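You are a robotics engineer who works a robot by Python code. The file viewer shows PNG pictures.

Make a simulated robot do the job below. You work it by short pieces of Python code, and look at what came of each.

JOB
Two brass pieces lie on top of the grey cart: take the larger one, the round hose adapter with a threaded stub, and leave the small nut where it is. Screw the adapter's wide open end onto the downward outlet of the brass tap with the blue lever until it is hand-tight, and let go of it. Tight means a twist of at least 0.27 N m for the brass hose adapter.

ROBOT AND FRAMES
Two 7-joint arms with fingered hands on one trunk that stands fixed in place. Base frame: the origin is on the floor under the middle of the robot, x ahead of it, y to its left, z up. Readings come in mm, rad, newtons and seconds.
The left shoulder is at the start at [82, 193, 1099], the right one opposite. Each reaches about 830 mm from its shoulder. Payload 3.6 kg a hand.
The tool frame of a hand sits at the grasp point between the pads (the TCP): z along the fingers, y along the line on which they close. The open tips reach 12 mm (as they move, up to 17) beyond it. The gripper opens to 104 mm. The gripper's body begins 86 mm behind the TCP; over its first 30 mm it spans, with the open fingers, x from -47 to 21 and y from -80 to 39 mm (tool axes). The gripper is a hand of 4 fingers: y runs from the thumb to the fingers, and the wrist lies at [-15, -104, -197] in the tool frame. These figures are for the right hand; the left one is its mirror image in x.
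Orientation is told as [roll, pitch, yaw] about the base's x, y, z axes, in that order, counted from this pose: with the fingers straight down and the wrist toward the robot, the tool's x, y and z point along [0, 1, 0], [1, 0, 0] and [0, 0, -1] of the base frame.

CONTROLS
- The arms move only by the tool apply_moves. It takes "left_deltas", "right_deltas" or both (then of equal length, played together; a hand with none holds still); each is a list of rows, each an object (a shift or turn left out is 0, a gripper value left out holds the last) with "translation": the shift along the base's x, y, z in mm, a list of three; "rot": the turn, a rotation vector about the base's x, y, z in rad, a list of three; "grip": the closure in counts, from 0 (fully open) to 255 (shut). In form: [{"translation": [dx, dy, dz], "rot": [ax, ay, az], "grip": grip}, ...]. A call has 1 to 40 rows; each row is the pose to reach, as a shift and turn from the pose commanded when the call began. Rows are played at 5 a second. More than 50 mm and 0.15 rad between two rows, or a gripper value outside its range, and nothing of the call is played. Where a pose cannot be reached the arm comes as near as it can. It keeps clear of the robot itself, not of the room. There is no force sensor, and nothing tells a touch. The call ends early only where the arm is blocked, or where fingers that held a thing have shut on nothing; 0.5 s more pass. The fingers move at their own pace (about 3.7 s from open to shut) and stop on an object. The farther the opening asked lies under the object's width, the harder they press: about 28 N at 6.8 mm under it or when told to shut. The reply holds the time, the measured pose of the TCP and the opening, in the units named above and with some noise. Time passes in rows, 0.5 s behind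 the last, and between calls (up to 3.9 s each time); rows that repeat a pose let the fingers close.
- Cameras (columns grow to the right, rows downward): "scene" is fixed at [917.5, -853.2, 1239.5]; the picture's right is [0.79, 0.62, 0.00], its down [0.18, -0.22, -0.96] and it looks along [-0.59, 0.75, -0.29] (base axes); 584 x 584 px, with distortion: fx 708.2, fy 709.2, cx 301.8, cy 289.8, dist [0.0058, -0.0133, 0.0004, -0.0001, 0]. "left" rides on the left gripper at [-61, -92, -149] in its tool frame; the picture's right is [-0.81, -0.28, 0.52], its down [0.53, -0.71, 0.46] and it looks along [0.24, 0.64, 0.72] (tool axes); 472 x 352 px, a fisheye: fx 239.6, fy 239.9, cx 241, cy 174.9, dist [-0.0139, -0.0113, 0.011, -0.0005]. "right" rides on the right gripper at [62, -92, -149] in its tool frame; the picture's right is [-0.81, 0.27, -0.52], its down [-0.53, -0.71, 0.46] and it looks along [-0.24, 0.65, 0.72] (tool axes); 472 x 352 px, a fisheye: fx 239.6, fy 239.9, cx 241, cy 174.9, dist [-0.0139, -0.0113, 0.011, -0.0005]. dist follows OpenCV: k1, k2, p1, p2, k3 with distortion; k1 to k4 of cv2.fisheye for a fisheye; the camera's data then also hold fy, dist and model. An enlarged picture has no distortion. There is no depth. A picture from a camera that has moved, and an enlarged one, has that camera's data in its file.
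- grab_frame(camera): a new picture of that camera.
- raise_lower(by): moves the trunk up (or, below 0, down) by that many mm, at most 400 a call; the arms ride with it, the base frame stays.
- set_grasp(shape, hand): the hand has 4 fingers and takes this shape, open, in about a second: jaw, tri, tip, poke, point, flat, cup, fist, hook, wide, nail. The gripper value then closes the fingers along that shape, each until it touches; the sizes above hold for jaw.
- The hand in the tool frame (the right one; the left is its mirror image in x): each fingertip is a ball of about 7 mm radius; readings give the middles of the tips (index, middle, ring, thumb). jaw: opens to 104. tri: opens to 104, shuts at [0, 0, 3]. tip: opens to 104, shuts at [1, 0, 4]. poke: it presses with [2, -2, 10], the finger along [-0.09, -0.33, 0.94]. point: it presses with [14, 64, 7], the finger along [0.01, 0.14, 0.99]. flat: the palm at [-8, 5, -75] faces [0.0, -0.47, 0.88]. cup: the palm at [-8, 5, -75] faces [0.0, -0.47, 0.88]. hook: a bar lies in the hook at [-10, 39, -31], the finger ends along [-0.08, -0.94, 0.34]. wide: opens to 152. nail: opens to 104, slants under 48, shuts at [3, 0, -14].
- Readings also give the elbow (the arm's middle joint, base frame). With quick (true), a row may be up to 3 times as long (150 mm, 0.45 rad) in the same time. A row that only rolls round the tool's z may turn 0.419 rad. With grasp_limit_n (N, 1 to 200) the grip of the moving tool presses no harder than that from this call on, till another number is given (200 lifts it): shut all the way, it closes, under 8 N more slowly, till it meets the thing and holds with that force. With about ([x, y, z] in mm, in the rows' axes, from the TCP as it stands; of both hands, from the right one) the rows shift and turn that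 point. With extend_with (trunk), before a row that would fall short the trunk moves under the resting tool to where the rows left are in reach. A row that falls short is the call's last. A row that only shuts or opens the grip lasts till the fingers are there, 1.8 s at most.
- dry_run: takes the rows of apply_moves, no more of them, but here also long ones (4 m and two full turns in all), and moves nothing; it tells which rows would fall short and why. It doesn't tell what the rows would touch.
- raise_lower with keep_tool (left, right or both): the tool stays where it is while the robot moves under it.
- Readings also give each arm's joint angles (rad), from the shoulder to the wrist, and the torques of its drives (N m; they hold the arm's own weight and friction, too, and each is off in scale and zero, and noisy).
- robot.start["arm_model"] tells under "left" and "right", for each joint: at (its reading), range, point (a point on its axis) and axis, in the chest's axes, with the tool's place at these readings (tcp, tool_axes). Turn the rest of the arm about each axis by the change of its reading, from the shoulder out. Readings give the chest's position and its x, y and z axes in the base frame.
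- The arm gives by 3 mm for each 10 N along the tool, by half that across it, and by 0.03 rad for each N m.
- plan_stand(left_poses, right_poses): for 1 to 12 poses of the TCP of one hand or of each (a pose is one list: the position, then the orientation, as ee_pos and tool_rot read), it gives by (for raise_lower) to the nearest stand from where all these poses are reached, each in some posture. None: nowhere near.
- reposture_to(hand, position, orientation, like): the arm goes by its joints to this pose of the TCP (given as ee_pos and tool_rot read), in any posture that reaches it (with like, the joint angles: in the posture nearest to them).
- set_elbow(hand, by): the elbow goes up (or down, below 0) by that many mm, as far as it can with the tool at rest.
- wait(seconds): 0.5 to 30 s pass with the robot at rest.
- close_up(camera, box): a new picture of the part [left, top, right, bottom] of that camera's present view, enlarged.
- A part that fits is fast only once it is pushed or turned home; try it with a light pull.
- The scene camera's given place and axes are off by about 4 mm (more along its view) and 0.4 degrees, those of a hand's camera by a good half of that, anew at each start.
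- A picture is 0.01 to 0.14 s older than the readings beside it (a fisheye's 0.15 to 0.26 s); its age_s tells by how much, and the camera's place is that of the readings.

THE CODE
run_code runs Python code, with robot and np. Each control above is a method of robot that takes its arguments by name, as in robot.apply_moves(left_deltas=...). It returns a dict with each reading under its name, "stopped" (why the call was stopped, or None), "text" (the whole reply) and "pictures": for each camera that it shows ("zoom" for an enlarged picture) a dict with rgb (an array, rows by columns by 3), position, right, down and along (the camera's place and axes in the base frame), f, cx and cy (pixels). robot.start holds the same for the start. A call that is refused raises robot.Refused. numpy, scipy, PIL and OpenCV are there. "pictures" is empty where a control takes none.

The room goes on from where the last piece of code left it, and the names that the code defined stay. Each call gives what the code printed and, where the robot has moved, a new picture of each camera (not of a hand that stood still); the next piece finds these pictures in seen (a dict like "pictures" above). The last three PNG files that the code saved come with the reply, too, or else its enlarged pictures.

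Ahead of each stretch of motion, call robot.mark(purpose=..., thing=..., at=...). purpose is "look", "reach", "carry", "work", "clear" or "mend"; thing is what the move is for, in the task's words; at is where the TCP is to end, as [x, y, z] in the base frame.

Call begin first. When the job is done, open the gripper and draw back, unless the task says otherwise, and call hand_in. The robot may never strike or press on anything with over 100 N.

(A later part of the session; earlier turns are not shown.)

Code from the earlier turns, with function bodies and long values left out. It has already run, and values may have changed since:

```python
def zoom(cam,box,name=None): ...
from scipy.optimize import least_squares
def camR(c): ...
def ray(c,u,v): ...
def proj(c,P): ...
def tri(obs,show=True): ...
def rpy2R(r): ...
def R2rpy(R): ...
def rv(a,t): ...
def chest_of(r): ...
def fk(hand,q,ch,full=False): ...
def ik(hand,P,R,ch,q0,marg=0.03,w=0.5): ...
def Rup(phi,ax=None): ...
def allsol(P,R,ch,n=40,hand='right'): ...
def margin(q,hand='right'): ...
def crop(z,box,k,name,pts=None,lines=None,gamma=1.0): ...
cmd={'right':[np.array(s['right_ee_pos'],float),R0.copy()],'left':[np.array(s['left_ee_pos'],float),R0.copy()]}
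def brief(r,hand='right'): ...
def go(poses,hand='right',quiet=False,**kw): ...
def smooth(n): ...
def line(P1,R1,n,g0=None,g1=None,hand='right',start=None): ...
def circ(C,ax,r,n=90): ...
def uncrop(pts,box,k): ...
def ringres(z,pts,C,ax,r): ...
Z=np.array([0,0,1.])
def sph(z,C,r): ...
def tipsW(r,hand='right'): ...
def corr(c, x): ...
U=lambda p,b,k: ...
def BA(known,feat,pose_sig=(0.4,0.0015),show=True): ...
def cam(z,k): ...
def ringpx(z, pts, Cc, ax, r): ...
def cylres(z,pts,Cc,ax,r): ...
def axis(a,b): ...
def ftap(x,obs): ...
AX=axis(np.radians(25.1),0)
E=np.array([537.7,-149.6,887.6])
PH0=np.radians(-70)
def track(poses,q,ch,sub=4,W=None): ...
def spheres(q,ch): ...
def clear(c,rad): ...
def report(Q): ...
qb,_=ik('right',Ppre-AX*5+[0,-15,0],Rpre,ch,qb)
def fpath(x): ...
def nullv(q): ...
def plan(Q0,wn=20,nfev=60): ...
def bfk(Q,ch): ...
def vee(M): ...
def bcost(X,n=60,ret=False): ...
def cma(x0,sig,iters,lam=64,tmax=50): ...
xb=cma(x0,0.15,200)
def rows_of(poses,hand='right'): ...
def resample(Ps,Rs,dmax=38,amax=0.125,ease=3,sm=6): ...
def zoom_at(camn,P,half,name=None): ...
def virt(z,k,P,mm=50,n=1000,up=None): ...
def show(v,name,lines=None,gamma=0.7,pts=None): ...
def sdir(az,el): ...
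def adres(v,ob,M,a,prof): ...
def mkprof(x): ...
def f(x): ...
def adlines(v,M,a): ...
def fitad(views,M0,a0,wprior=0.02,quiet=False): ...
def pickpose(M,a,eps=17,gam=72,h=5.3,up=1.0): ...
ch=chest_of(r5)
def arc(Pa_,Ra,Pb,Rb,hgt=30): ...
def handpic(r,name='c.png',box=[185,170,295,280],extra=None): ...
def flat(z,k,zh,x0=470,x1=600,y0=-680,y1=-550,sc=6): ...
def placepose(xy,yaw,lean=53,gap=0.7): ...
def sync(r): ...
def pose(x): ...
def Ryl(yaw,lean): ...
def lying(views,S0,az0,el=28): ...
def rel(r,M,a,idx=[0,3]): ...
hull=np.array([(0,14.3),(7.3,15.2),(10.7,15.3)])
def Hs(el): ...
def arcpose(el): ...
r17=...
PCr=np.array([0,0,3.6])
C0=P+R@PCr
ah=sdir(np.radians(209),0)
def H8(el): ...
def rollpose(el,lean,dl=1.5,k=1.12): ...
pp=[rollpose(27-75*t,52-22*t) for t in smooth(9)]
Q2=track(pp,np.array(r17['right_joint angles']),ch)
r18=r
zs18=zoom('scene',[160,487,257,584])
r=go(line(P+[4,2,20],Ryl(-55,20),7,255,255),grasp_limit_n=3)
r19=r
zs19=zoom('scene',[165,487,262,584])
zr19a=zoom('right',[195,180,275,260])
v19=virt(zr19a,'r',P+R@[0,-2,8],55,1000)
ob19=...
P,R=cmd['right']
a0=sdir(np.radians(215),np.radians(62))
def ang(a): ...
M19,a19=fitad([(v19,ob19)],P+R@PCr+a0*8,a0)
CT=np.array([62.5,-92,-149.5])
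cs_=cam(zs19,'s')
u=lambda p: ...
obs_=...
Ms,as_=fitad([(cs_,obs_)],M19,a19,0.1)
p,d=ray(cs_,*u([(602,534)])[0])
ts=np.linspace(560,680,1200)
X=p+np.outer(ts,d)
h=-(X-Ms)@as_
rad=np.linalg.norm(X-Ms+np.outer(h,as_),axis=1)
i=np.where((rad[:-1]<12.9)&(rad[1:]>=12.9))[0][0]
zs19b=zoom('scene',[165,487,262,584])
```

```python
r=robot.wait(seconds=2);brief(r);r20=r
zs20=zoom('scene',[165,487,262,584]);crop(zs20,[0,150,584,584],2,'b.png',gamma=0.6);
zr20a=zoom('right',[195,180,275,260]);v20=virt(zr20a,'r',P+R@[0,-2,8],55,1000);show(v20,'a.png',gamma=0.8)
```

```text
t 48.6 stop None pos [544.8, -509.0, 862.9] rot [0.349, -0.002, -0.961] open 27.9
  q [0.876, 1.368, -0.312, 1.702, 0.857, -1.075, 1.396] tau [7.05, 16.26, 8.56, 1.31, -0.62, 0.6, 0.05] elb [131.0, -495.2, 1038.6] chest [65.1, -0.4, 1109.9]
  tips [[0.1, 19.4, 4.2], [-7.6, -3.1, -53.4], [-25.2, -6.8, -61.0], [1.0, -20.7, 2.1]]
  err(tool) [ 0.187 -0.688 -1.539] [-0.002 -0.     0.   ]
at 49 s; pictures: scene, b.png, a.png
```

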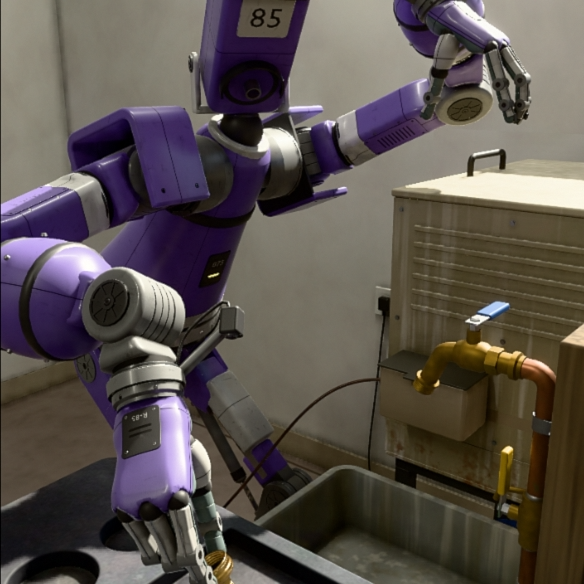

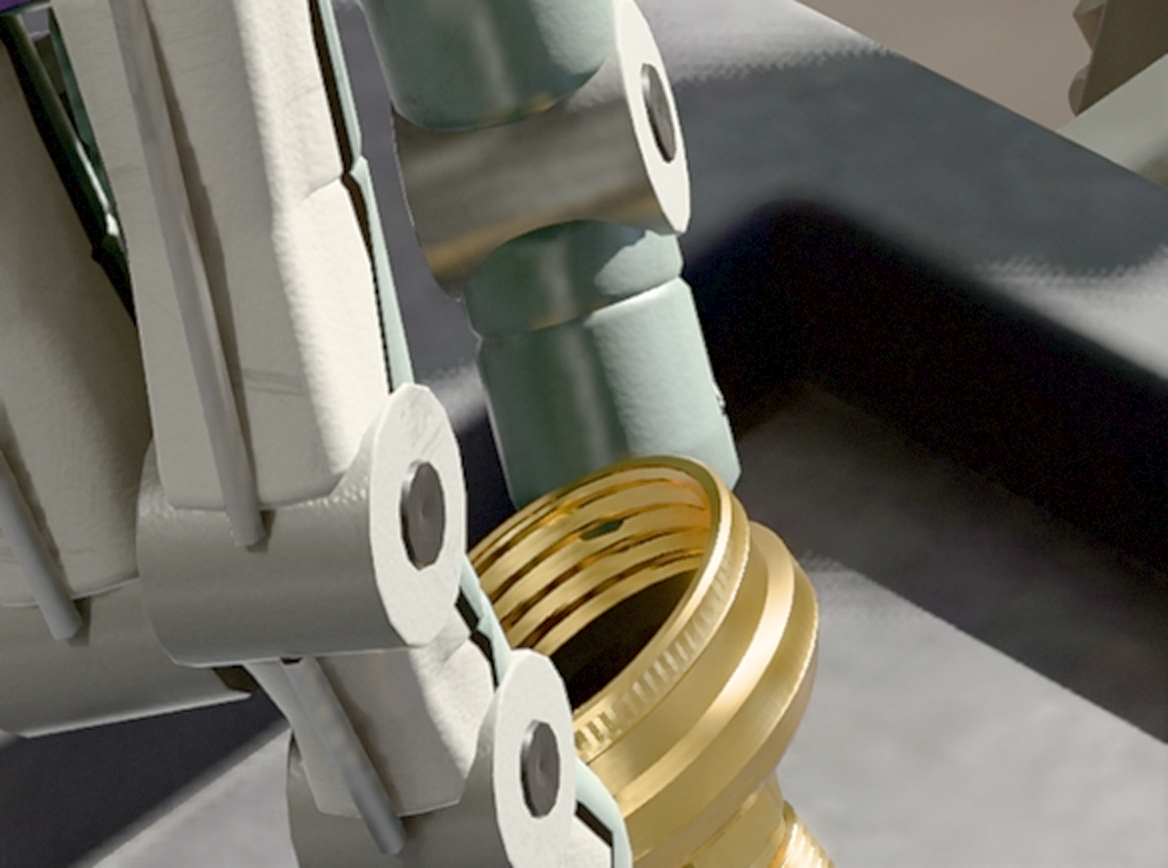

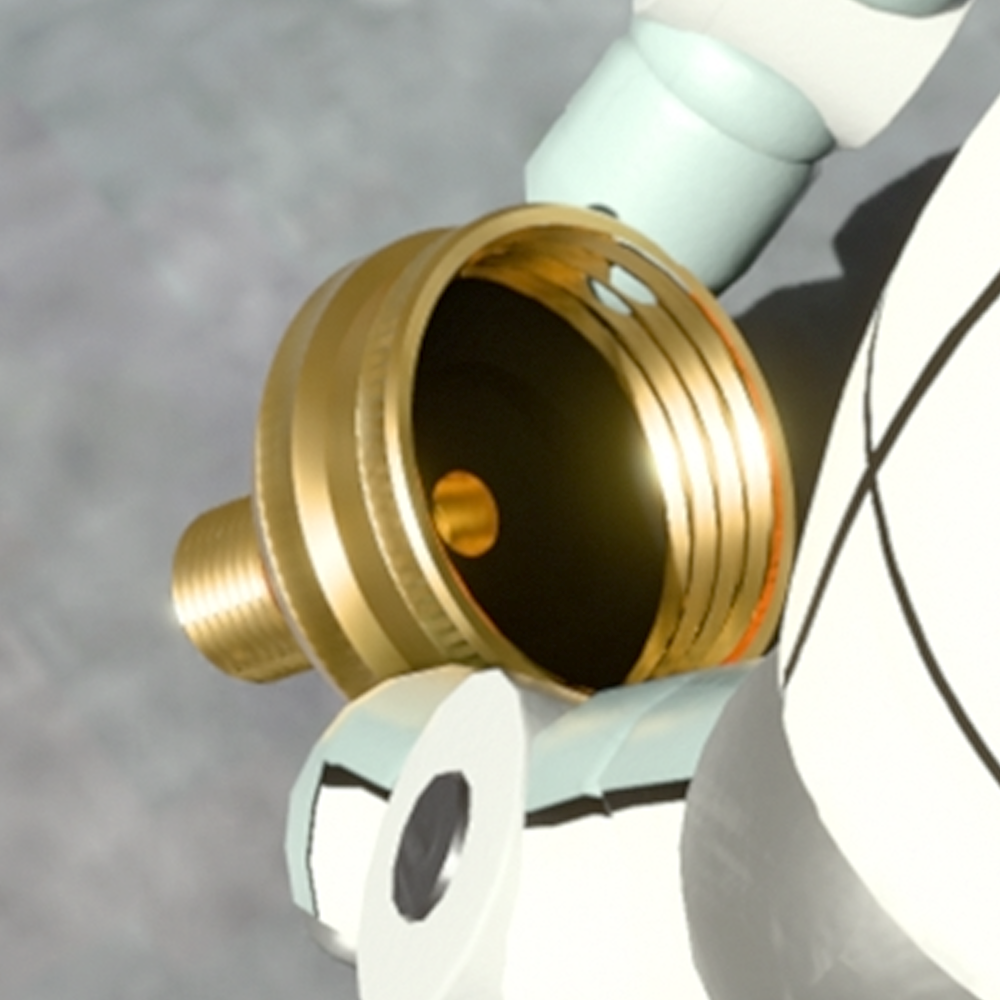

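```python
qn=np.array(r20['right_joint angles']);ch=chest_of(r20);Pn,Rn=cmd['right']
qa=track([(Pn+[0,0,25],Rn)],qn,ch)[-1,:7];print(qa)
Ppre=E-AX*32;Rpre=Rup(PH0)
qb,_=ik('right',Ppre-AX*6+[0,-15,0],Rpre,ch,qb)
xb2=cma(xb+np.r_[[0.5,-0.3,-0.5,0.1,-0.6,-0.3,0.8],np.zeros(21)],0.1,150)
out,qf,cs2=bcost(xb2[None],ret=True);print(qf,cs2)
F0=fk('right',qa,ch);dP=Pn+[0,0,25]-F0[0];print(dP)
pathA=resample([Pn,Pn+[0,0,25]]+[f[0]+dP*(1-i/60) for i,f in enumerate(out)]+[Ppre],[Rn,Rn]+[f[1] for f in out]+[Rpre],dmax=22,amax=0.14,ease=3);print(len(pathA))
QA=track(pathA,qn,ch);report(QA[::2])
def swing(path,psi,db=29):
    o=[]
    for p in path:
        u=p[1][2];pu=np.degrees(np.arctan2(u[0],u[2]));d=(pu-psi+180)%360-180;sb=np.sin(np.radians(db))/np.hypot(u[0],u[2])
        if sb<1:
            b=np.degrees(np.arcsin(sb))
            if b<abs(d)<180-b: psi+=d-np.sign(d)*b
        o.append((round(pu),round(psi)))
    return o
print(swing(pathA,-170))
print(robot.dry_run(right_deltas=rows_of(pathA[1::2]+[pathA[-1]]+[(E-AX*9,Rup(np.radians(a))) for a in range(-70,101,17)]))['text'])
```

```text
[ 0.925  1.382 -0.296  1.712  0.897 -1.131  1.366]
149 0.02778245980907021 45.710384026506425
[[ 0.976  0.175 -0.988  1.042 -1.753 -1.809 -1.796]
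 [ 0.965  0.168 -0.962  1.042 -1.776 -1.795 -1.794]
 [ 0.991  0.185 -1.023  1.042 -1.723 -1.828 -1.8  ]] [45.191 44.953 45.71 ]
[0. 0. 0.]
41
[ 0.89  1.37 -0.31  1.7   0.87 -1.09  1.39  0.  ] [ 545. -509.  867.] z [ 0.3  0.2 -0.9] y [ 0.6 -0.8  0. ] elb [ 131. -497. 1041.] wr [ 419. -471. 1047.] cart 0 5
[ 0.91  1.41 -0.3   1.75  0.87 -1.12  1.33  0.  ] [ 543. -508.  892.] z [ 0.3  0.1 -1. ] y [ 0.6 -0.8  0.1] elb [ 128. -500. 1054.] wr [ 414. -464. 1070.] cart 0 30
[ 0.89  1.49 -0.32  1.86  0.78 -1.08  1.23  0.  ] [ 536. -503.  914.] z [ 0.2 -0.  -1. ] y [ 0.7 -0.6  0.2] elb [ 119. -503. 1077.] wr [ 402. -443. 1082.] cart 0 52
[ 0.88  1.56 -0.33  1.96  0.69 -1.06  1.12  0.  ] [ 532. -495.  934.] z [ 0.2 -0.2 -1. ] y [ 0.8 -0.5  0.3] elb [ 112. -505. 1095.] wr [ 390. -422. 1090.] cart 0 72
[ 0.87  1.61 -0.34  2.05  0.6  -1.04  0.99  0.  ] [ 528. -484.  949.] z [ 0.3 -0.4 -0.9] y [ 0.9 -0.2  0.4] elb [ 108. -505. 1109.] wr [ 378. -403. 1093.] cart 0 88
[ 0.85  1.66 -0.35  2.12  0.52 -1.    0.84  0.  ] [ 525. -474.  959.] z [ 0.3 -0.5 -0.8] y [ 0.9 -0.   0.3] elb [ 104. -505. 1123.] wr [ 367. -388. 1092.] cart 0 97
[ 0.81  1.68 -0.35  2.17  0.43 -0.97  0.68  0.  ] [ 523. -464.  962.] z [ 0.3 -0.6 -0.7] y [0.9 0.2 0.3] elb [ 103. -504. 1130.] wr [ 358. -376. 1085.] cart 0 101
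[ 0.75  1.65 -0.33  2.22  0.32 -0.97  0.48  0.  ] [ 527. -451.  962.] z [ 0.4 -0.7 -0.6] y [0.9 0.4 0.2] elb [ 106. -505. 1120.] wr [ 353. -362. 1071.] cart 0 100
[ 0.74  1.52 -0.33  2.26  0.18 -1.02  0.19  0.  ] [ 534. -430.  958.] z [ 0.5 -0.8 -0.4] y [0.8 0.5 0. ] elb [ 114. -504. 1078.] wr [ 351. -340. 1049.] cart 0 97
[ 0.78  1.36 -0.43  2.3  -0.05 -1.09 -0.07  0.  ] [ 539. -402.  951.] z [ 0.6 -0.8 -0.2] y [ 0.8  0.6 -0.1] elb [ 124. -495. 1028.] wr [ 346. -309. 1016.] cart 8 77
[ 0.78  1.22 -0.57  2.33 -0.36 -1.17 -0.27  0.  ] [ 533. -367.  941.] z [ 0.6 -0.8  0. ] y [ 0.8  0.6 -0.2] elb [ 132. -480.  984.] wr [ 333. -272.  972.] cart 8 66
[ 0.75  1.11 -0.71  2.34 -0.67 -1.24 -0.45  0.  ] [ 514. -331.  929.] z [ 0.6 -0.7  0.3] y [ 0.8  0.5 -0.4] elb [ 132. -464.  949.] wr [ 311. -237.  928.] cart 10 63
[ 0.71  1.02 -0.85  2.32 -0.94 -1.32 -0.65  0.  ] [ 487. -301.  917.] z [ 0.6 -0.6  0.5] y [ 0.8  0.4 -0.5] elb [ 127. -448.  923.] wr [ 286. -209.  887.] cart 11 64
[ 0.68  0.95 -0.96  2.25 -1.18 -1.4  -0.84  0.  ] [ 462. -282.  908.] z [ 0.6 -0.5  0.6] y [ 0.8  0.2 -0.5] elb [ 120. -433.  902.] wr [ 267. -189.  848.] cart 11 66
[ 0.67  0.87 -1.02  2.13 -1.36 -1.49 -1.    0.  ] [ 445. -271.  898.] z [ 0.5 -0.4  0.8] y [ 0.8 -0.  -0.5] elb [ 119. -416.  882.] wr [ 263. -176.  809.] cart 11 68
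[ 0.69  0.77 -1.04  1.96 -1.5  -1.57 -1.17  0.  ] [ 442. -261.  885.] z [ 0.4 -0.3  0.9] y [ 0.8 -0.2 -0.5] elb [ 126. -392.  861.] wr [ 278. -163.  770.] cart 11 70
[ 0.74  0.64 -1.04  1.75 -1.58 -1.64 -1.33  0.  ] [ 453. -249.  871.] z [ 0.4 -0.2  0.9] y [ 0.8 -0.5 -0.4] elb [ 142. -359.  840.] wr [ 308. -146.  735.] tubN 9 68
[ 0.82  0.49 -1.03  1.51 -1.65 -1.71 -1.5   0.  ] [ 474. -228.  859.] z [ 0.4 -0.1  0.9] y [ 0.6 -0.7 -0.3] elb [ 166. -317.  824.] wr [ 347. -123.  707.] tubN 9 47
[ 0.91  0.32 -1.02  1.25 -1.7  -1.77 -1.67  0.  ] [ 500. -197.  853.] z [ 0.4 -0.   0.9] y [ 0.5 -0.9 -0.2] elb [ 197. -267.  817.] wr [389. -92. 690.] spout 0 43
[ 0.98  0.19 -1.01  1.06 -1.73 -1.82 -1.79  0.  ] [ 520. -165.  854.] z [ 0.4 -0.   0.9] y [ 0.3 -0.9 -0.2] elb [ 220. -227.  820.] wr [416. -61. 686.] spout 0 16
[ 1.    0.15 -1.01  1.03 -1.74 -1.82 -1.82  0.  ] [ 524. -150.  859.] z [0.4 0.  0.9] y [ 0.3 -0.9 -0.1] elb [ 226. -215.  822.] wr [421. -46. 689.] spout 0 8
[(160, -171), (160, -171), (163, -171), (167, -171), (172, -171), (177, -171), (-177, -171), (-170, -171), (-164, -171), (-157, -171), (-150, -171), (-144, -171), (-138, -168), (-132, -161), (-126, -155), (-120, -149), (-114, -143), (-108, -137), (-101, -131), (-95, -124), (-88, -118), (-81, -111), (-74, -105), (-66, -99), (-58, -92), (-50, -85), (-41, -77), (-33, -68), (-24, -60), (-16, -51), (-9, -43), (-3, -36), (2, -30), (7, -24), (11, -19), (15, -15), (19, -11), (22, -8), (23, -6), (24, -6), (24, -6)]
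every row is in reach
right fingertips at the last pose, as now bent (base frame): [[532.0, -131.0, 885.0], [504.0, -154.0, 835.0], [486.0, -160.0, 834.0], [539.0, -170.0, 880.0]]
at 49 s; pictures: scene
```

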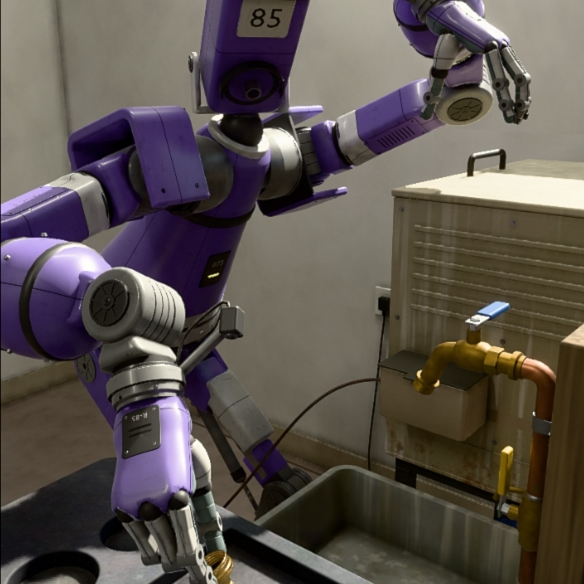

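```python
robot.mark(purpose='carry',thing='brass hose adapter',at=[float(x) for x in Ppre])
first=resample([Pn]+[p[0] for p in pathA[:17]],[Rn]+[p[1] for p in pathA[:17]],dmax=20,amax=0.14,ease=2,sm=2)
r=go(first);r21=r
if r['stopped']: sync(r)
zr21=handpic(r21);P,R=cmd['right'];zs21=zoom_at('scene',P,48,'b.png')
```

```text
t 52.4 stop None pos [534.1, -430.4, 957.7] rot [-1.155, -0.028, 0.561] open 25.6
  q [0.7, 1.513, -0.284, 2.258, 0.173, -1.019, 0.188] tau [5.64, 14.32, 7.71, 0.75, -1.22, 0.2, 0.09] elb [110.3, -503.5, 1076.8] chest [65.1, -0.5, 1109.9]
  tips [[0.1, 19.4, 4.2], [-7.6, -3.1, -53.4], [-25.2, -6.8, -61.0], [1.0, -20.7, 2.1]]
  err(tool) [0.19  0.021 0.438] [ 0.002 -0.004  0.002]
at 52 s; pictures: scene, right, c.png, b.png
```

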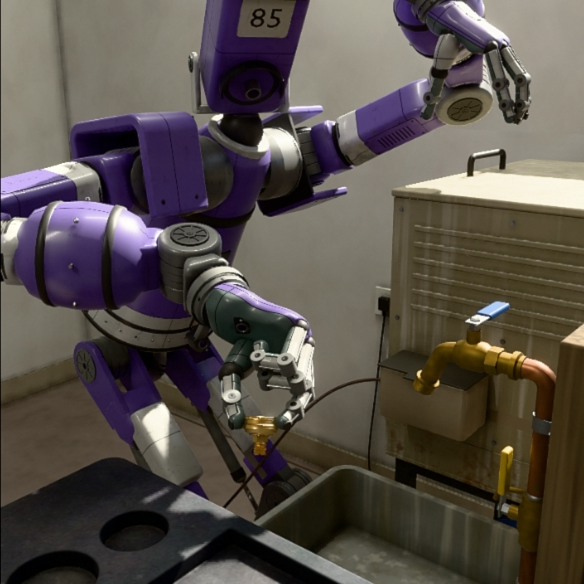

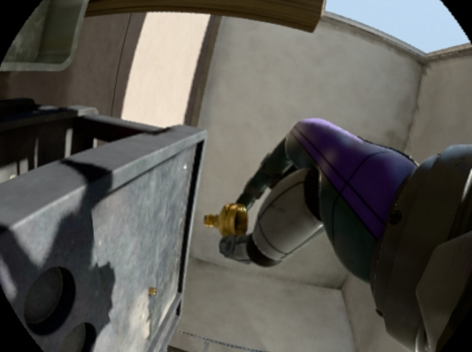

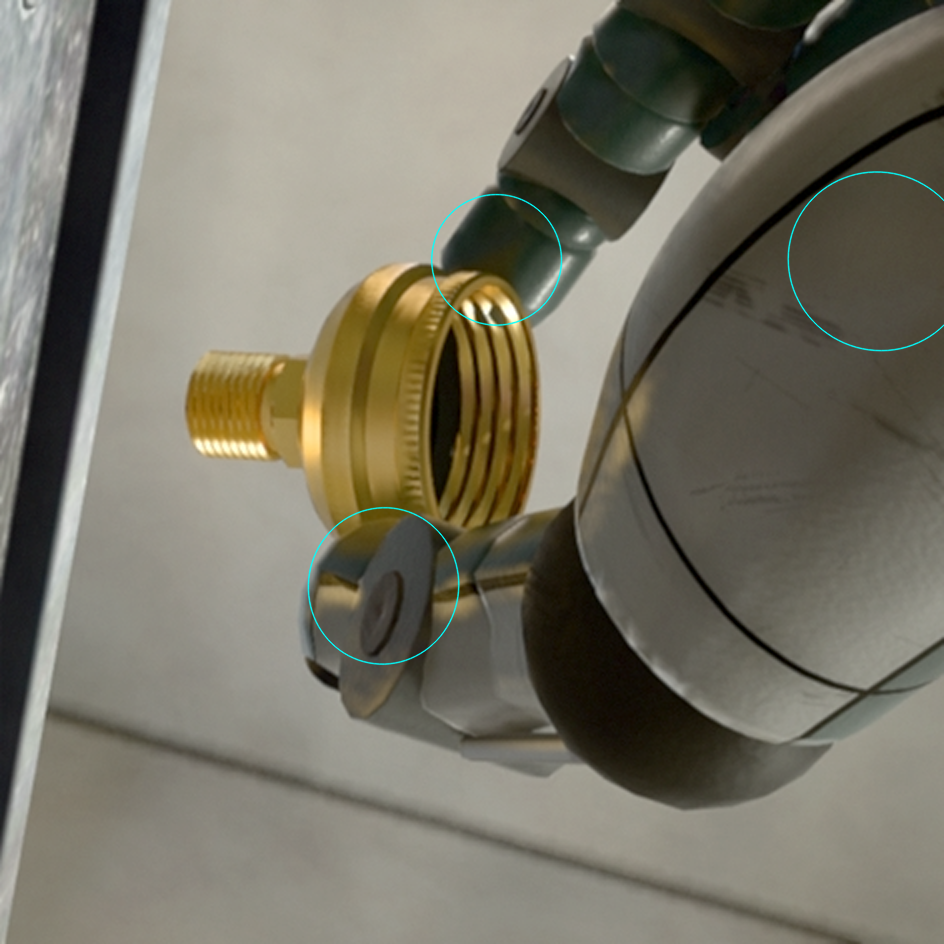

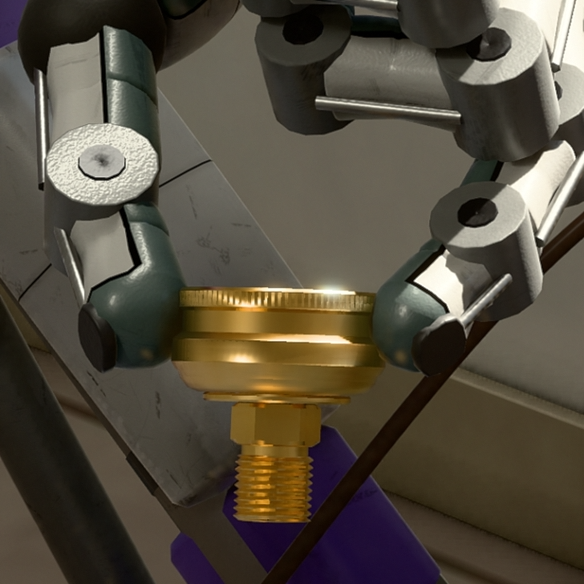

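```python
cr=cam(zr21,'r');u=lambda p:uncrop(p,[0,0],2)
ob21={'mouth':u([(490,274),(460,295),(435,355),(423,430),(424,490),(522,305),(538,370),(537,450),(522,510)]),'top':u([(197,358),(186,395),(190,445)]),'b2':u([(395,264),(365,295),(340,360),(324,430),(330,500)])}
a0=R@np.array([-0.6,0,-0.8]);M21,a21=fitad([(cr,ob21)],P+R@PCr+a0*5,a0)
for M,a,z,RR in [(M19,a19,zr19a,Rn),(M21,a21,zr21,R)]:
    print('a',RR.T@a,'h=4.5 in tool',RR.T@(M-a*4.5-z['position'])+CT)
crop(zr21,[0,0,472,472],2,'c.png',lines=adlines(cr,M21,a21))
qn=np.array(r21['right_joint angles']);Pn2,Rn2=cmd['right'];qa=track([(Pn2,Rn2)],qn,ch)[-1,:7]
qb,_=ik('right',Ppre-AX*6+[0,-15,0],Rpre,ch,np.array([0.82,0.0,-0.55,1.0,-2.15,-1.6,-1.7]));print(qb)
x0=np.array([QA[i,:7] for i in (22,28,34)]).ravel()
xb3=cma(x0,0.08,120);out,qf,cs2=bcost(xb3[None],ret=True);print(qf,cs2)
pathB=resample([Pn2]+[f[0] for f in out]+[Ppre],[Rn2]+[f[1] for f in out]+[Rpre],dmax=22,amax=0.135,ease=3,sm=3);print(len(pathB))
QB=track(pathB,qn,ch);report(QB[::2]);print(swing(pathB,-143))
print(robot.dry_run(right_deltas=rows_of(pathB+[(E-AX*9,Rup(np.radians(a))) for a in range(-70,101,34)]))['text'])
```

```text
M [ 533.591 -432.033  960.639] a [-0.245  0.36   0.9  ] rms 0.349 sd [1.244 0.636 0.129 0.009 0.012]
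a [-0.167  0.041 -0.985] h=4.5 in tool [ 0.825 -1.575  1.552]
a [-0.645  0.009 -0.764] h=4.5 in tool [ 0.647 -1.414  2.817]
[ 0.821  0.012 -0.552  1.035 -2.151 -1.585 -1.702]
119 0.014512294567712754 22.560778543985784
[[ 0.931  0.141 -0.876  1.038 -1.852 -1.75  -1.779]
 [ 0.926  0.136 -0.863  1.038 -1.863 -1.743 -1.777]
 [ 0.94   0.148 -0.898  1.038 -1.832 -1.762 -1.783]] [22.375 22.293 22.561]
27
[ 0.7   1.48 -0.29  2.26  0.13 -1.03  0.16  0.  ] [ 535. -427.  956.] z [ 0.5 -0.8 -0.4] y [0.8 0.5 0. ] elb [ 114. -503. 1068.] wr [ 350. -337. 1043.] cart 8 94
[ 0.71  1.36 -0.36  2.28 -0.09 -1.07  0.05  0.  ] [ 539. -409.  951.] z [ 0.6 -0.8 -0.2] y [ 0.8  0.6 -0. ] elb [ 120. -496. 1029.] wr [ 346. -316. 1013.] cart 8 75
[ 0.74  1.19 -0.5   2.31 -0.44 -1.14 -0.13  0.  ] [ 538. -367.  951.] z [ 0.6 -0.8  0. ] y [ 0.8  0.6 -0.1] elb [ 129. -477.  975.] wr [ 335. -274.  971.] cart 8 70
[ 0.72  1.06 -0.64  2.33 -0.77 -1.22 -0.29  0.  ] [ 517. -330.  947.] z [ 0.6 -0.8  0.2] y [ 0.8  0.6 -0.2] elb [ 130. -457.  937.] wr [ 316. -235.  930.] cart 10 63
[ 0.65  0.99 -0.77  2.31 -1.06 -1.32 -0.44  0.  ] [ 482. -309.  934.] z [ 0.5 -0.7  0.4] y [ 0.8  0.5 -0.3] elb [ 118. -443.  914.] wr [ 288. -209.  887.] cart 11 66
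[ 0.6   0.93 -0.87  2.23 -1.32 -1.4  -0.57  0.  ] [ 452. -297.  919.] z [ 0.5 -0.6  0.6] y [ 0.9  0.3 -0.3] elb [ 108. -431.  897.] wr [ 268. -196.  842.] cart 11 71
[ 0.61  0.86 -0.93  2.08 -1.5  -1.45 -0.71  0.  ] [ 441. -286.  904.] z [ 0.4 -0.5  0.8] y [ 0.9  0.1 -0.4] elb [ 108. -414.  879.] wr [ 270. -189.  798.] cart 11 71
[ 0.64  0.77 -0.95  1.9  -1.62 -1.49 -0.86  0.  ] [ 443. -275.  889.] z [ 0.3 -0.4  0.9] y [ 0.9 -0.1 -0.4] elb [ 115. -393.  860.] wr [ 286. -182.  759.] cart 11 69
[ 0.68  0.67 -0.96  1.72 -1.7  -1.54 -1.02  0.  ] [ 451. -264.  873.] z [ 0.3 -0.2  0.9] y [ 0.9 -0.3 -0.3] elb [ 127. -369.  844.] wr [ 307. -175.  726.] tubN 9 59
[ 0.73  0.56 -0.95  1.54 -1.75 -1.59 -1.2   0.  ] [ 463. -251.  860.] z [ 0.3 -0.1  1. ] y [ 0.8 -0.5 -0.3] elb [ 142. -340.  829.] wr [ 333. -162.  702.] tubN 9 37
[ 0.79  0.43 -0.92  1.36 -1.79 -1.65 -1.4   0.  ] [ 481. -230.  853.] z [ 0.3 -0.   1. ] y [ 0.7 -0.7 -0.2] elb [ 163. -302.  817.] wr [ 363. -138.  686.] tubN 9 35
[ 0.87  0.27 -0.9   1.18 -1.83 -1.71 -1.61  0.  ] [ 503. -198.  851.] z [0.4 0.  0.9] y [ 0.5 -0.9 -0.2] elb [ 190. -255.  812.] wr [ 396. -100.  681.] spout 0 43
[ 0.93  0.15 -0.88  1.04 -1.85 -1.75 -1.77  0.  ] [ 521. -165.  854.] z [0.4 0.  0.9] y [ 0.3 -0.9 -0.1] elb [ 210. -216.  814.] wr [417. -62. 684.] spout 0 16
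[ 0.95  0.11 -0.89  1.02 -1.86 -1.76 -1.8   0.  ] [ 524. -150.  859.] z [0.4 0.  0.9] y [ 0.3 -0.9 -0.1] elb [ 214. -205.  815.] wr [421. -46. 689.] spout 0 8
[(-112, -141), (-109, -138), (-103, -132), (-96, -125), (-89, -118), (-82, -111), (-76, -105), (-69, -99), (-63, -93), (-56, -86), (-48, -79), (-41, -72), (-34, -65), (-27, -58), (-20, -51), (-13, -44), (-7, -38), (-2, -32), (3, -27), (8, -23), (11, -18), (15, -15), (18, -11), (21, -8), (23, -6), (24, -6), (24, -6)]
every row is in reach
right fingertips at the last pose, as now bent (base frame): [[532.0, -131.0, 885.0], [504.0, -154.0, 835.0], [486.0, -160.0, 834.0], [539.0, -170.0, 880.0]]
at 52 s; pictures: scene, c.png
```

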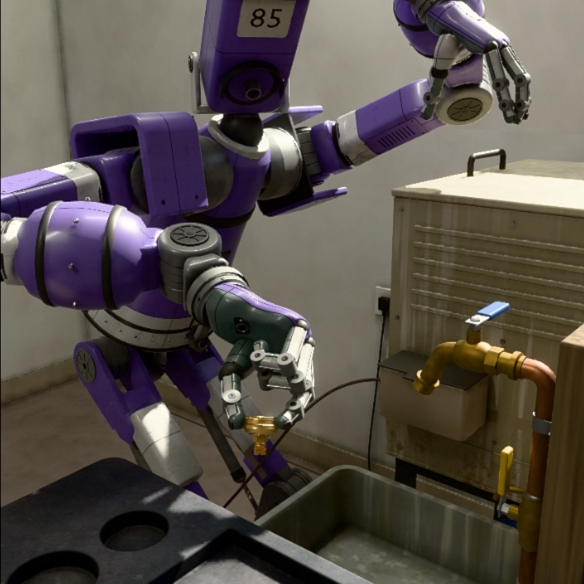

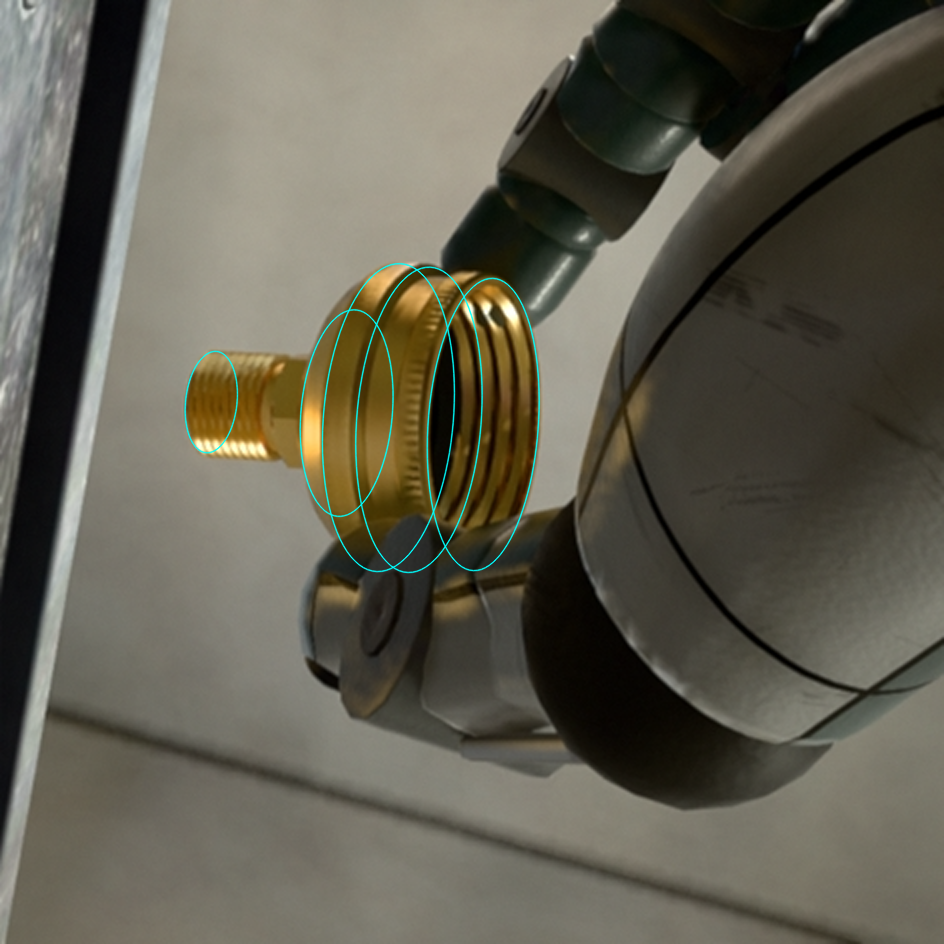

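```python
r=go(pathB);r22=r
if r['stopped']: sync(r)
def tappics(Pc,mm=70,names='abc'):
    zs=zoom_at('scene',Pc,48);zr=zoom_at('right',Pc,int(mm*0.68));zl=zoom_at('left',Pc,25)
    vs=[virt(z,k,Pc,mm,1000,up=AX) for z,k in ((zs,'s'),(zr,'r'),(zl,'l'))]
    for v,n in zip(vs,names): show(v,n+'.png',gamma=0.65)
    return vs
V22=tappics(E-AX*22,80)
```

```text
t 58.2 stop None pos [522.5, -148.1, 858.8] rot [2.724, 0.148, -1.25] open 27.4
  q [0.941, 0.112, -0.885, 1.037, -1.861, -1.751, -1.81] tau [8.34, -1.78, 2.07, 5.66, -1.05, -0.43, 0.01] elb [212.2, -204.0, 814.8] chest [65.1, -0.3, 1109.4]
  tips [[0.1, 19.4, 4.2], [-7.6, -3.1, -53.4], [-25.2, -6.8, -61.0], [1.0, -20.7, 2.1]]
  err(tool) [ 0.941 -1.939 -0.528] [-0.001 -0.003  0.003]
at 58 s; pictures: scene, right, a.png, b.png, c.png
```

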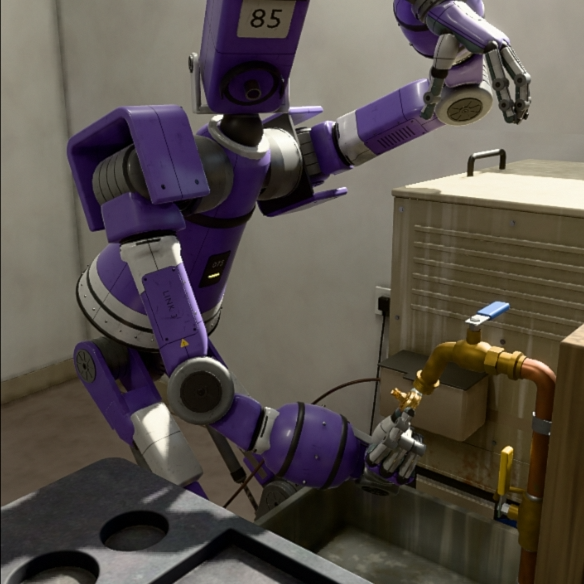

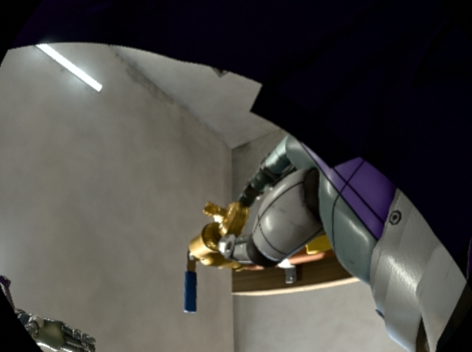

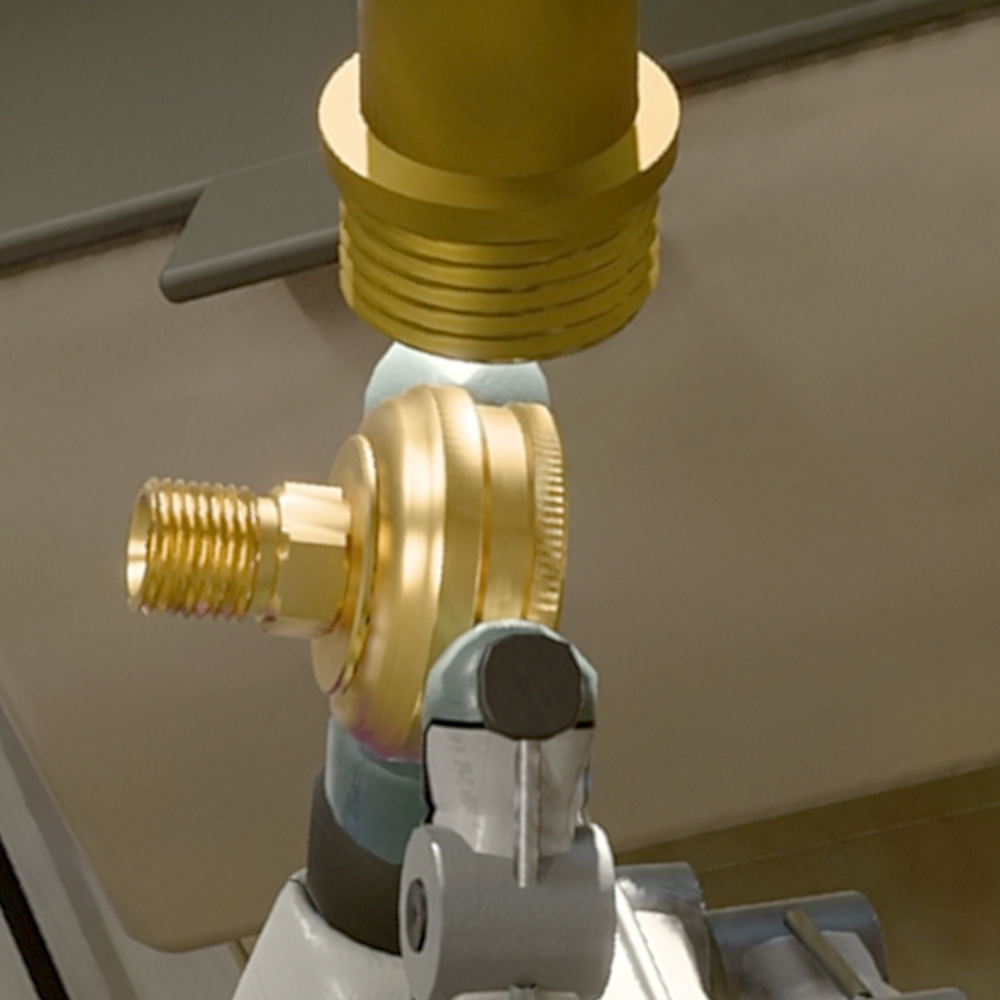

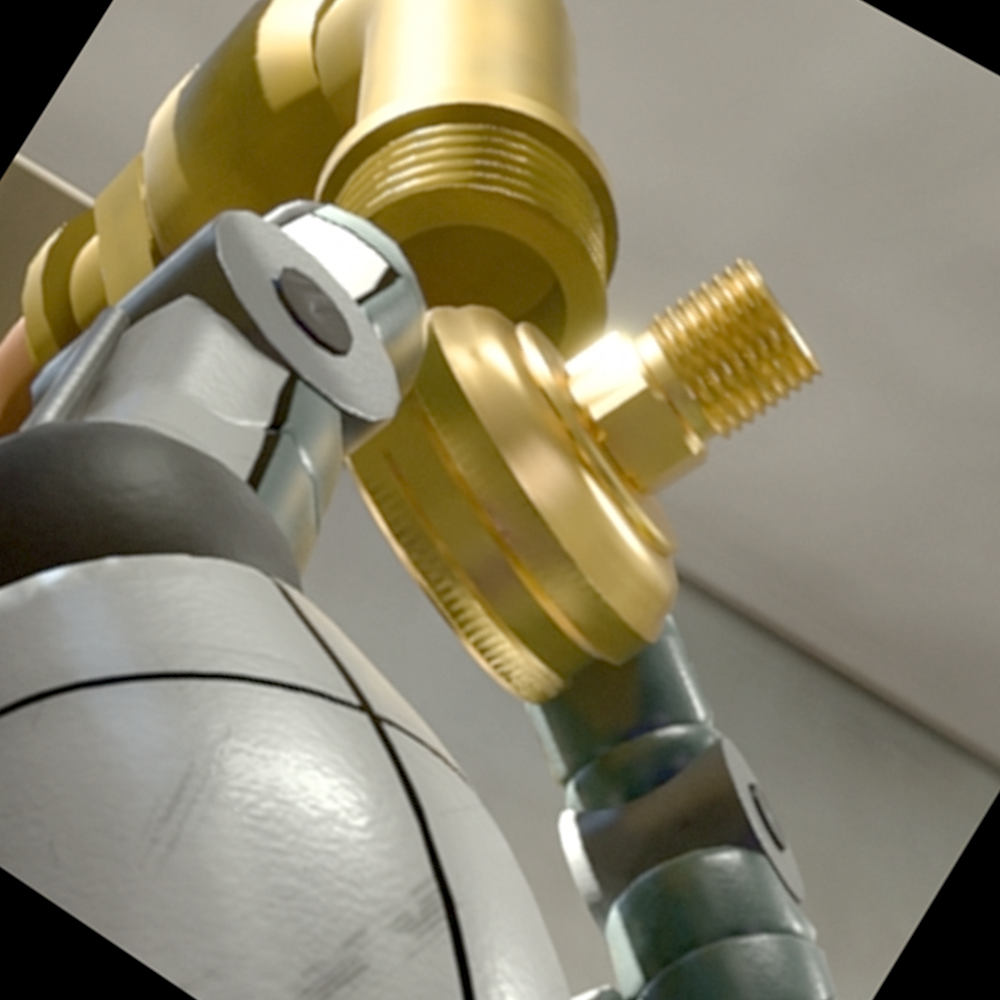

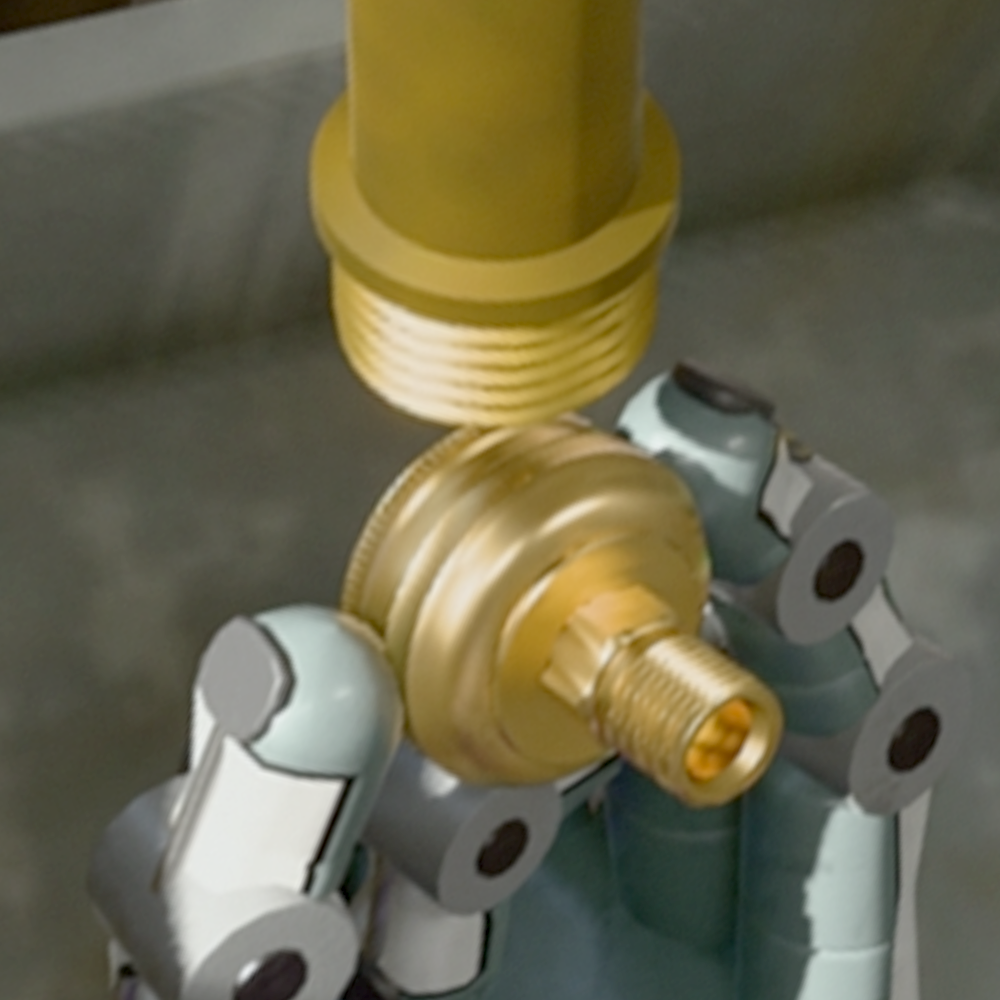

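```python
vs,vr,vl=V22
tob={'s':{'col':[(355,55),(325,90),(318,125),(335,160),(368,185),(635,185),(668,155),(682,115),(668,78),(642,54)],'end':[(350,305),(390,338),(450,358),(510,362),(580,350),(630,320)],'thr':[(340,260),(660,250)]},
 'r':{'end':[(390,200),(440,187),(500,193),(555,225),(590,270),(605,320)],'colb':[(330,185),(365,135),(420,108),(480,105),(545,130),(595,185),(615,250)],'bore':[(410,238),(460,225),(510,240),(550,275),(566,320)]},
 'l':{'col':[(345,95),(315,145),(310,190),(335,245),(400,287),(490,303),(580,288),(650,243),(680,185),(672,135),(648,95)],'end':[(350,365),(400,405),(490,427),(580,410),(630,372)],'thr':[(333,300),(658,295)]}}
def fitE(views,E0,x0=None,free_ax=False,quiet=False):
    def f(x):
        Ee=x[:3];ax=axis(*x[3:5]);res=[(Ee-E0)*0.03,(x[3:5]-[np.radians(25.1),0])*(1 if free_ax else 1000),(x[5:]-TG)*0.1]
        for v,o in views:
            for n,p in o.items():
                p=np.array(p,float)
                if n=='col': res.append(ringpx(v,p,Ee+ax*x[5],ax,x[6]))
                if n=='colb': res.append(ringpx(v,p,Ee+ax*x[7],ax,x[6]))
                if n=='end': res.append(ringpx(v,p,Ee,ax,x[8]))
                if n=='bore': res.append(ringpx(v,p,Ee,ax,x[9]))
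                if n=='thr': res.append(cylres(v,p,Ee,ax,x[10]))
        return np.concatenate(res)
    so=least_squares(f,np.r_[E0,0.438,0,TG],x_scale='jac')
    if not quiet: print('E',so.x[:3],np.degrees(so.x[3:5]),so.x[5:],so.fun.std())
    return so.x
TG=np.array([15.3,14.3,12.3,12.3,8.5,12.7])
xe=fitE([(vs,tob['s']),(vr,tob['r']),(vl,tob['l'])],E,free_ax=True)
xe2=fitE([(vs,tob['s']),(vl,tob['l'])],E)
aob={'s':{'top':[(150,481),(135,515),(126,570),(133,607),(145,570),(152,520)],'disc':[(357,435),(338,465),(313,650),(325,692),(350,650),(366,560),(370,480)],'mouth':[(553,415),(565,470),(567,540),(560,610)],'b2':[(432,386),(445,440),(445,520),(438,600)]},
 'r':{'top':[(752,263),(785,305),(820,368)],'mouth':[(350,470),(390,545),(440,610),(490,668),(530,700)],'b2':[(432,315),(450,370),(490,450),(540,540),(590,625),(620,662)]},
 'l':{'top':[(745,680),(700,705),(675,760),(690,797),(735,798),(772,760),(782,715)],'disc':[(610,538),(550,570),(505,640),(500,710),(535,755),(590,760),(675,590)],'mouth':[(460,430),(400,480),(355,550),(342,600)]}}
P,R=cmd['right'];a0=-R[:,0]
M22,a22=fitad([(vs,aob['s']),(vr,aob['r']),(vl,aob['l'])],P+R@[-4,-1.5,3],a0)
M22b,a22b=fitad([(vs,aob['s']),(vl,aob['l'])],M22,a0)
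for M,a,Ee in ((M22,a22,xe[:3]),(M22b,a22b,xe2[:3])): print('a',R.T@a,'pivot in tool',R.T@(M-a*4.4-P),'E in tool',R.T@(Ee-P))
```

```text
E [ 537.723 -146.948  888.034] [27.431 -7.166] [14.622 14.14  16.415 12.897  9.238 12.496] 0.9727325631237681
E [ 537.904 -149.609  887.232] [25.101 -0.001] [15.193 14.103 12.3   12.38   8.5   12.575] 0.29863956937532155
M [ 526.897 -147.722  858.462] a [ 0.769  0.334 -0.546] rms 0.861 sd [0.366 0.583 0.54  0.018 0.023]
M [ 526.    -147.904  858.262] a [ 0.727  0.363 -0.583] rms 0.339 sd [0.189 0.261 0.229 0.01  0.011]
a [-0.986  0.004 -0.168] pivot in tool [ 1.273 -0.898  1.77 ] E in tool [-0.754 -2.548 32.402]
a [-0.975 -0.031 -0.219] pivot in tool [ 1.973 -0.824  1.434] E in tool [-0.318  0.125 31.754]
at 58 s; pictures: none, as the robot has not moved
```

```python
P22,R22=cmd['right'];Erel0=np.array([-2.0,0.8,30.3])
def at_rel(x,z,y=0): return P22+R22@(Erel0-[x,y,z])
way=[P22,at_rel(-20,22),at_rel(-24,13),at_rel(-23,8),at_rel(-18,7.8)]
pp=resample(way,[R22]*len(way),dmax=6,ease=1,sm=2)
pp+=[(at_rel(x,7.8),R22) for x in (-16,-14,-12,-10,-8,-6.5,-5.5,-5.1)]
robot.mark(purpose='carry',thing='brass hose adapter',at=[float(x) for x in at_rel(0,4)])
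r=go(pp);r23=r
if r['stopped']: sync(r)
V23=tappics(E-AX*8,65)
```

```text
t 61.9 stop None pos [531.2, -151.4, 880.0] rot [2.727, 0.141, -1.249] open 27.5
  q [0.948, 0.141, -0.873, 1.121, -1.862, -1.71, -1.868] tau [8.81, -1.26, 2.12, 6.68, -1.03, -0.14, -0.09] elb [213.4, -215.0, 815.2] chest [65.1, -0.4, 1109.4]
  tips [[1.0, 18.2, 4.3], [-7.6, -3.1, -53.4], [-25.2, -6.8, -61.0], [-0.6, -20.9, 3.3]]
  err(tool) [ 0.017 -0.019 -0.14 ] [ 0.006 -0.     0.001]
at 62 s; pictures: scene, right, a.png, b.png, c.png
```

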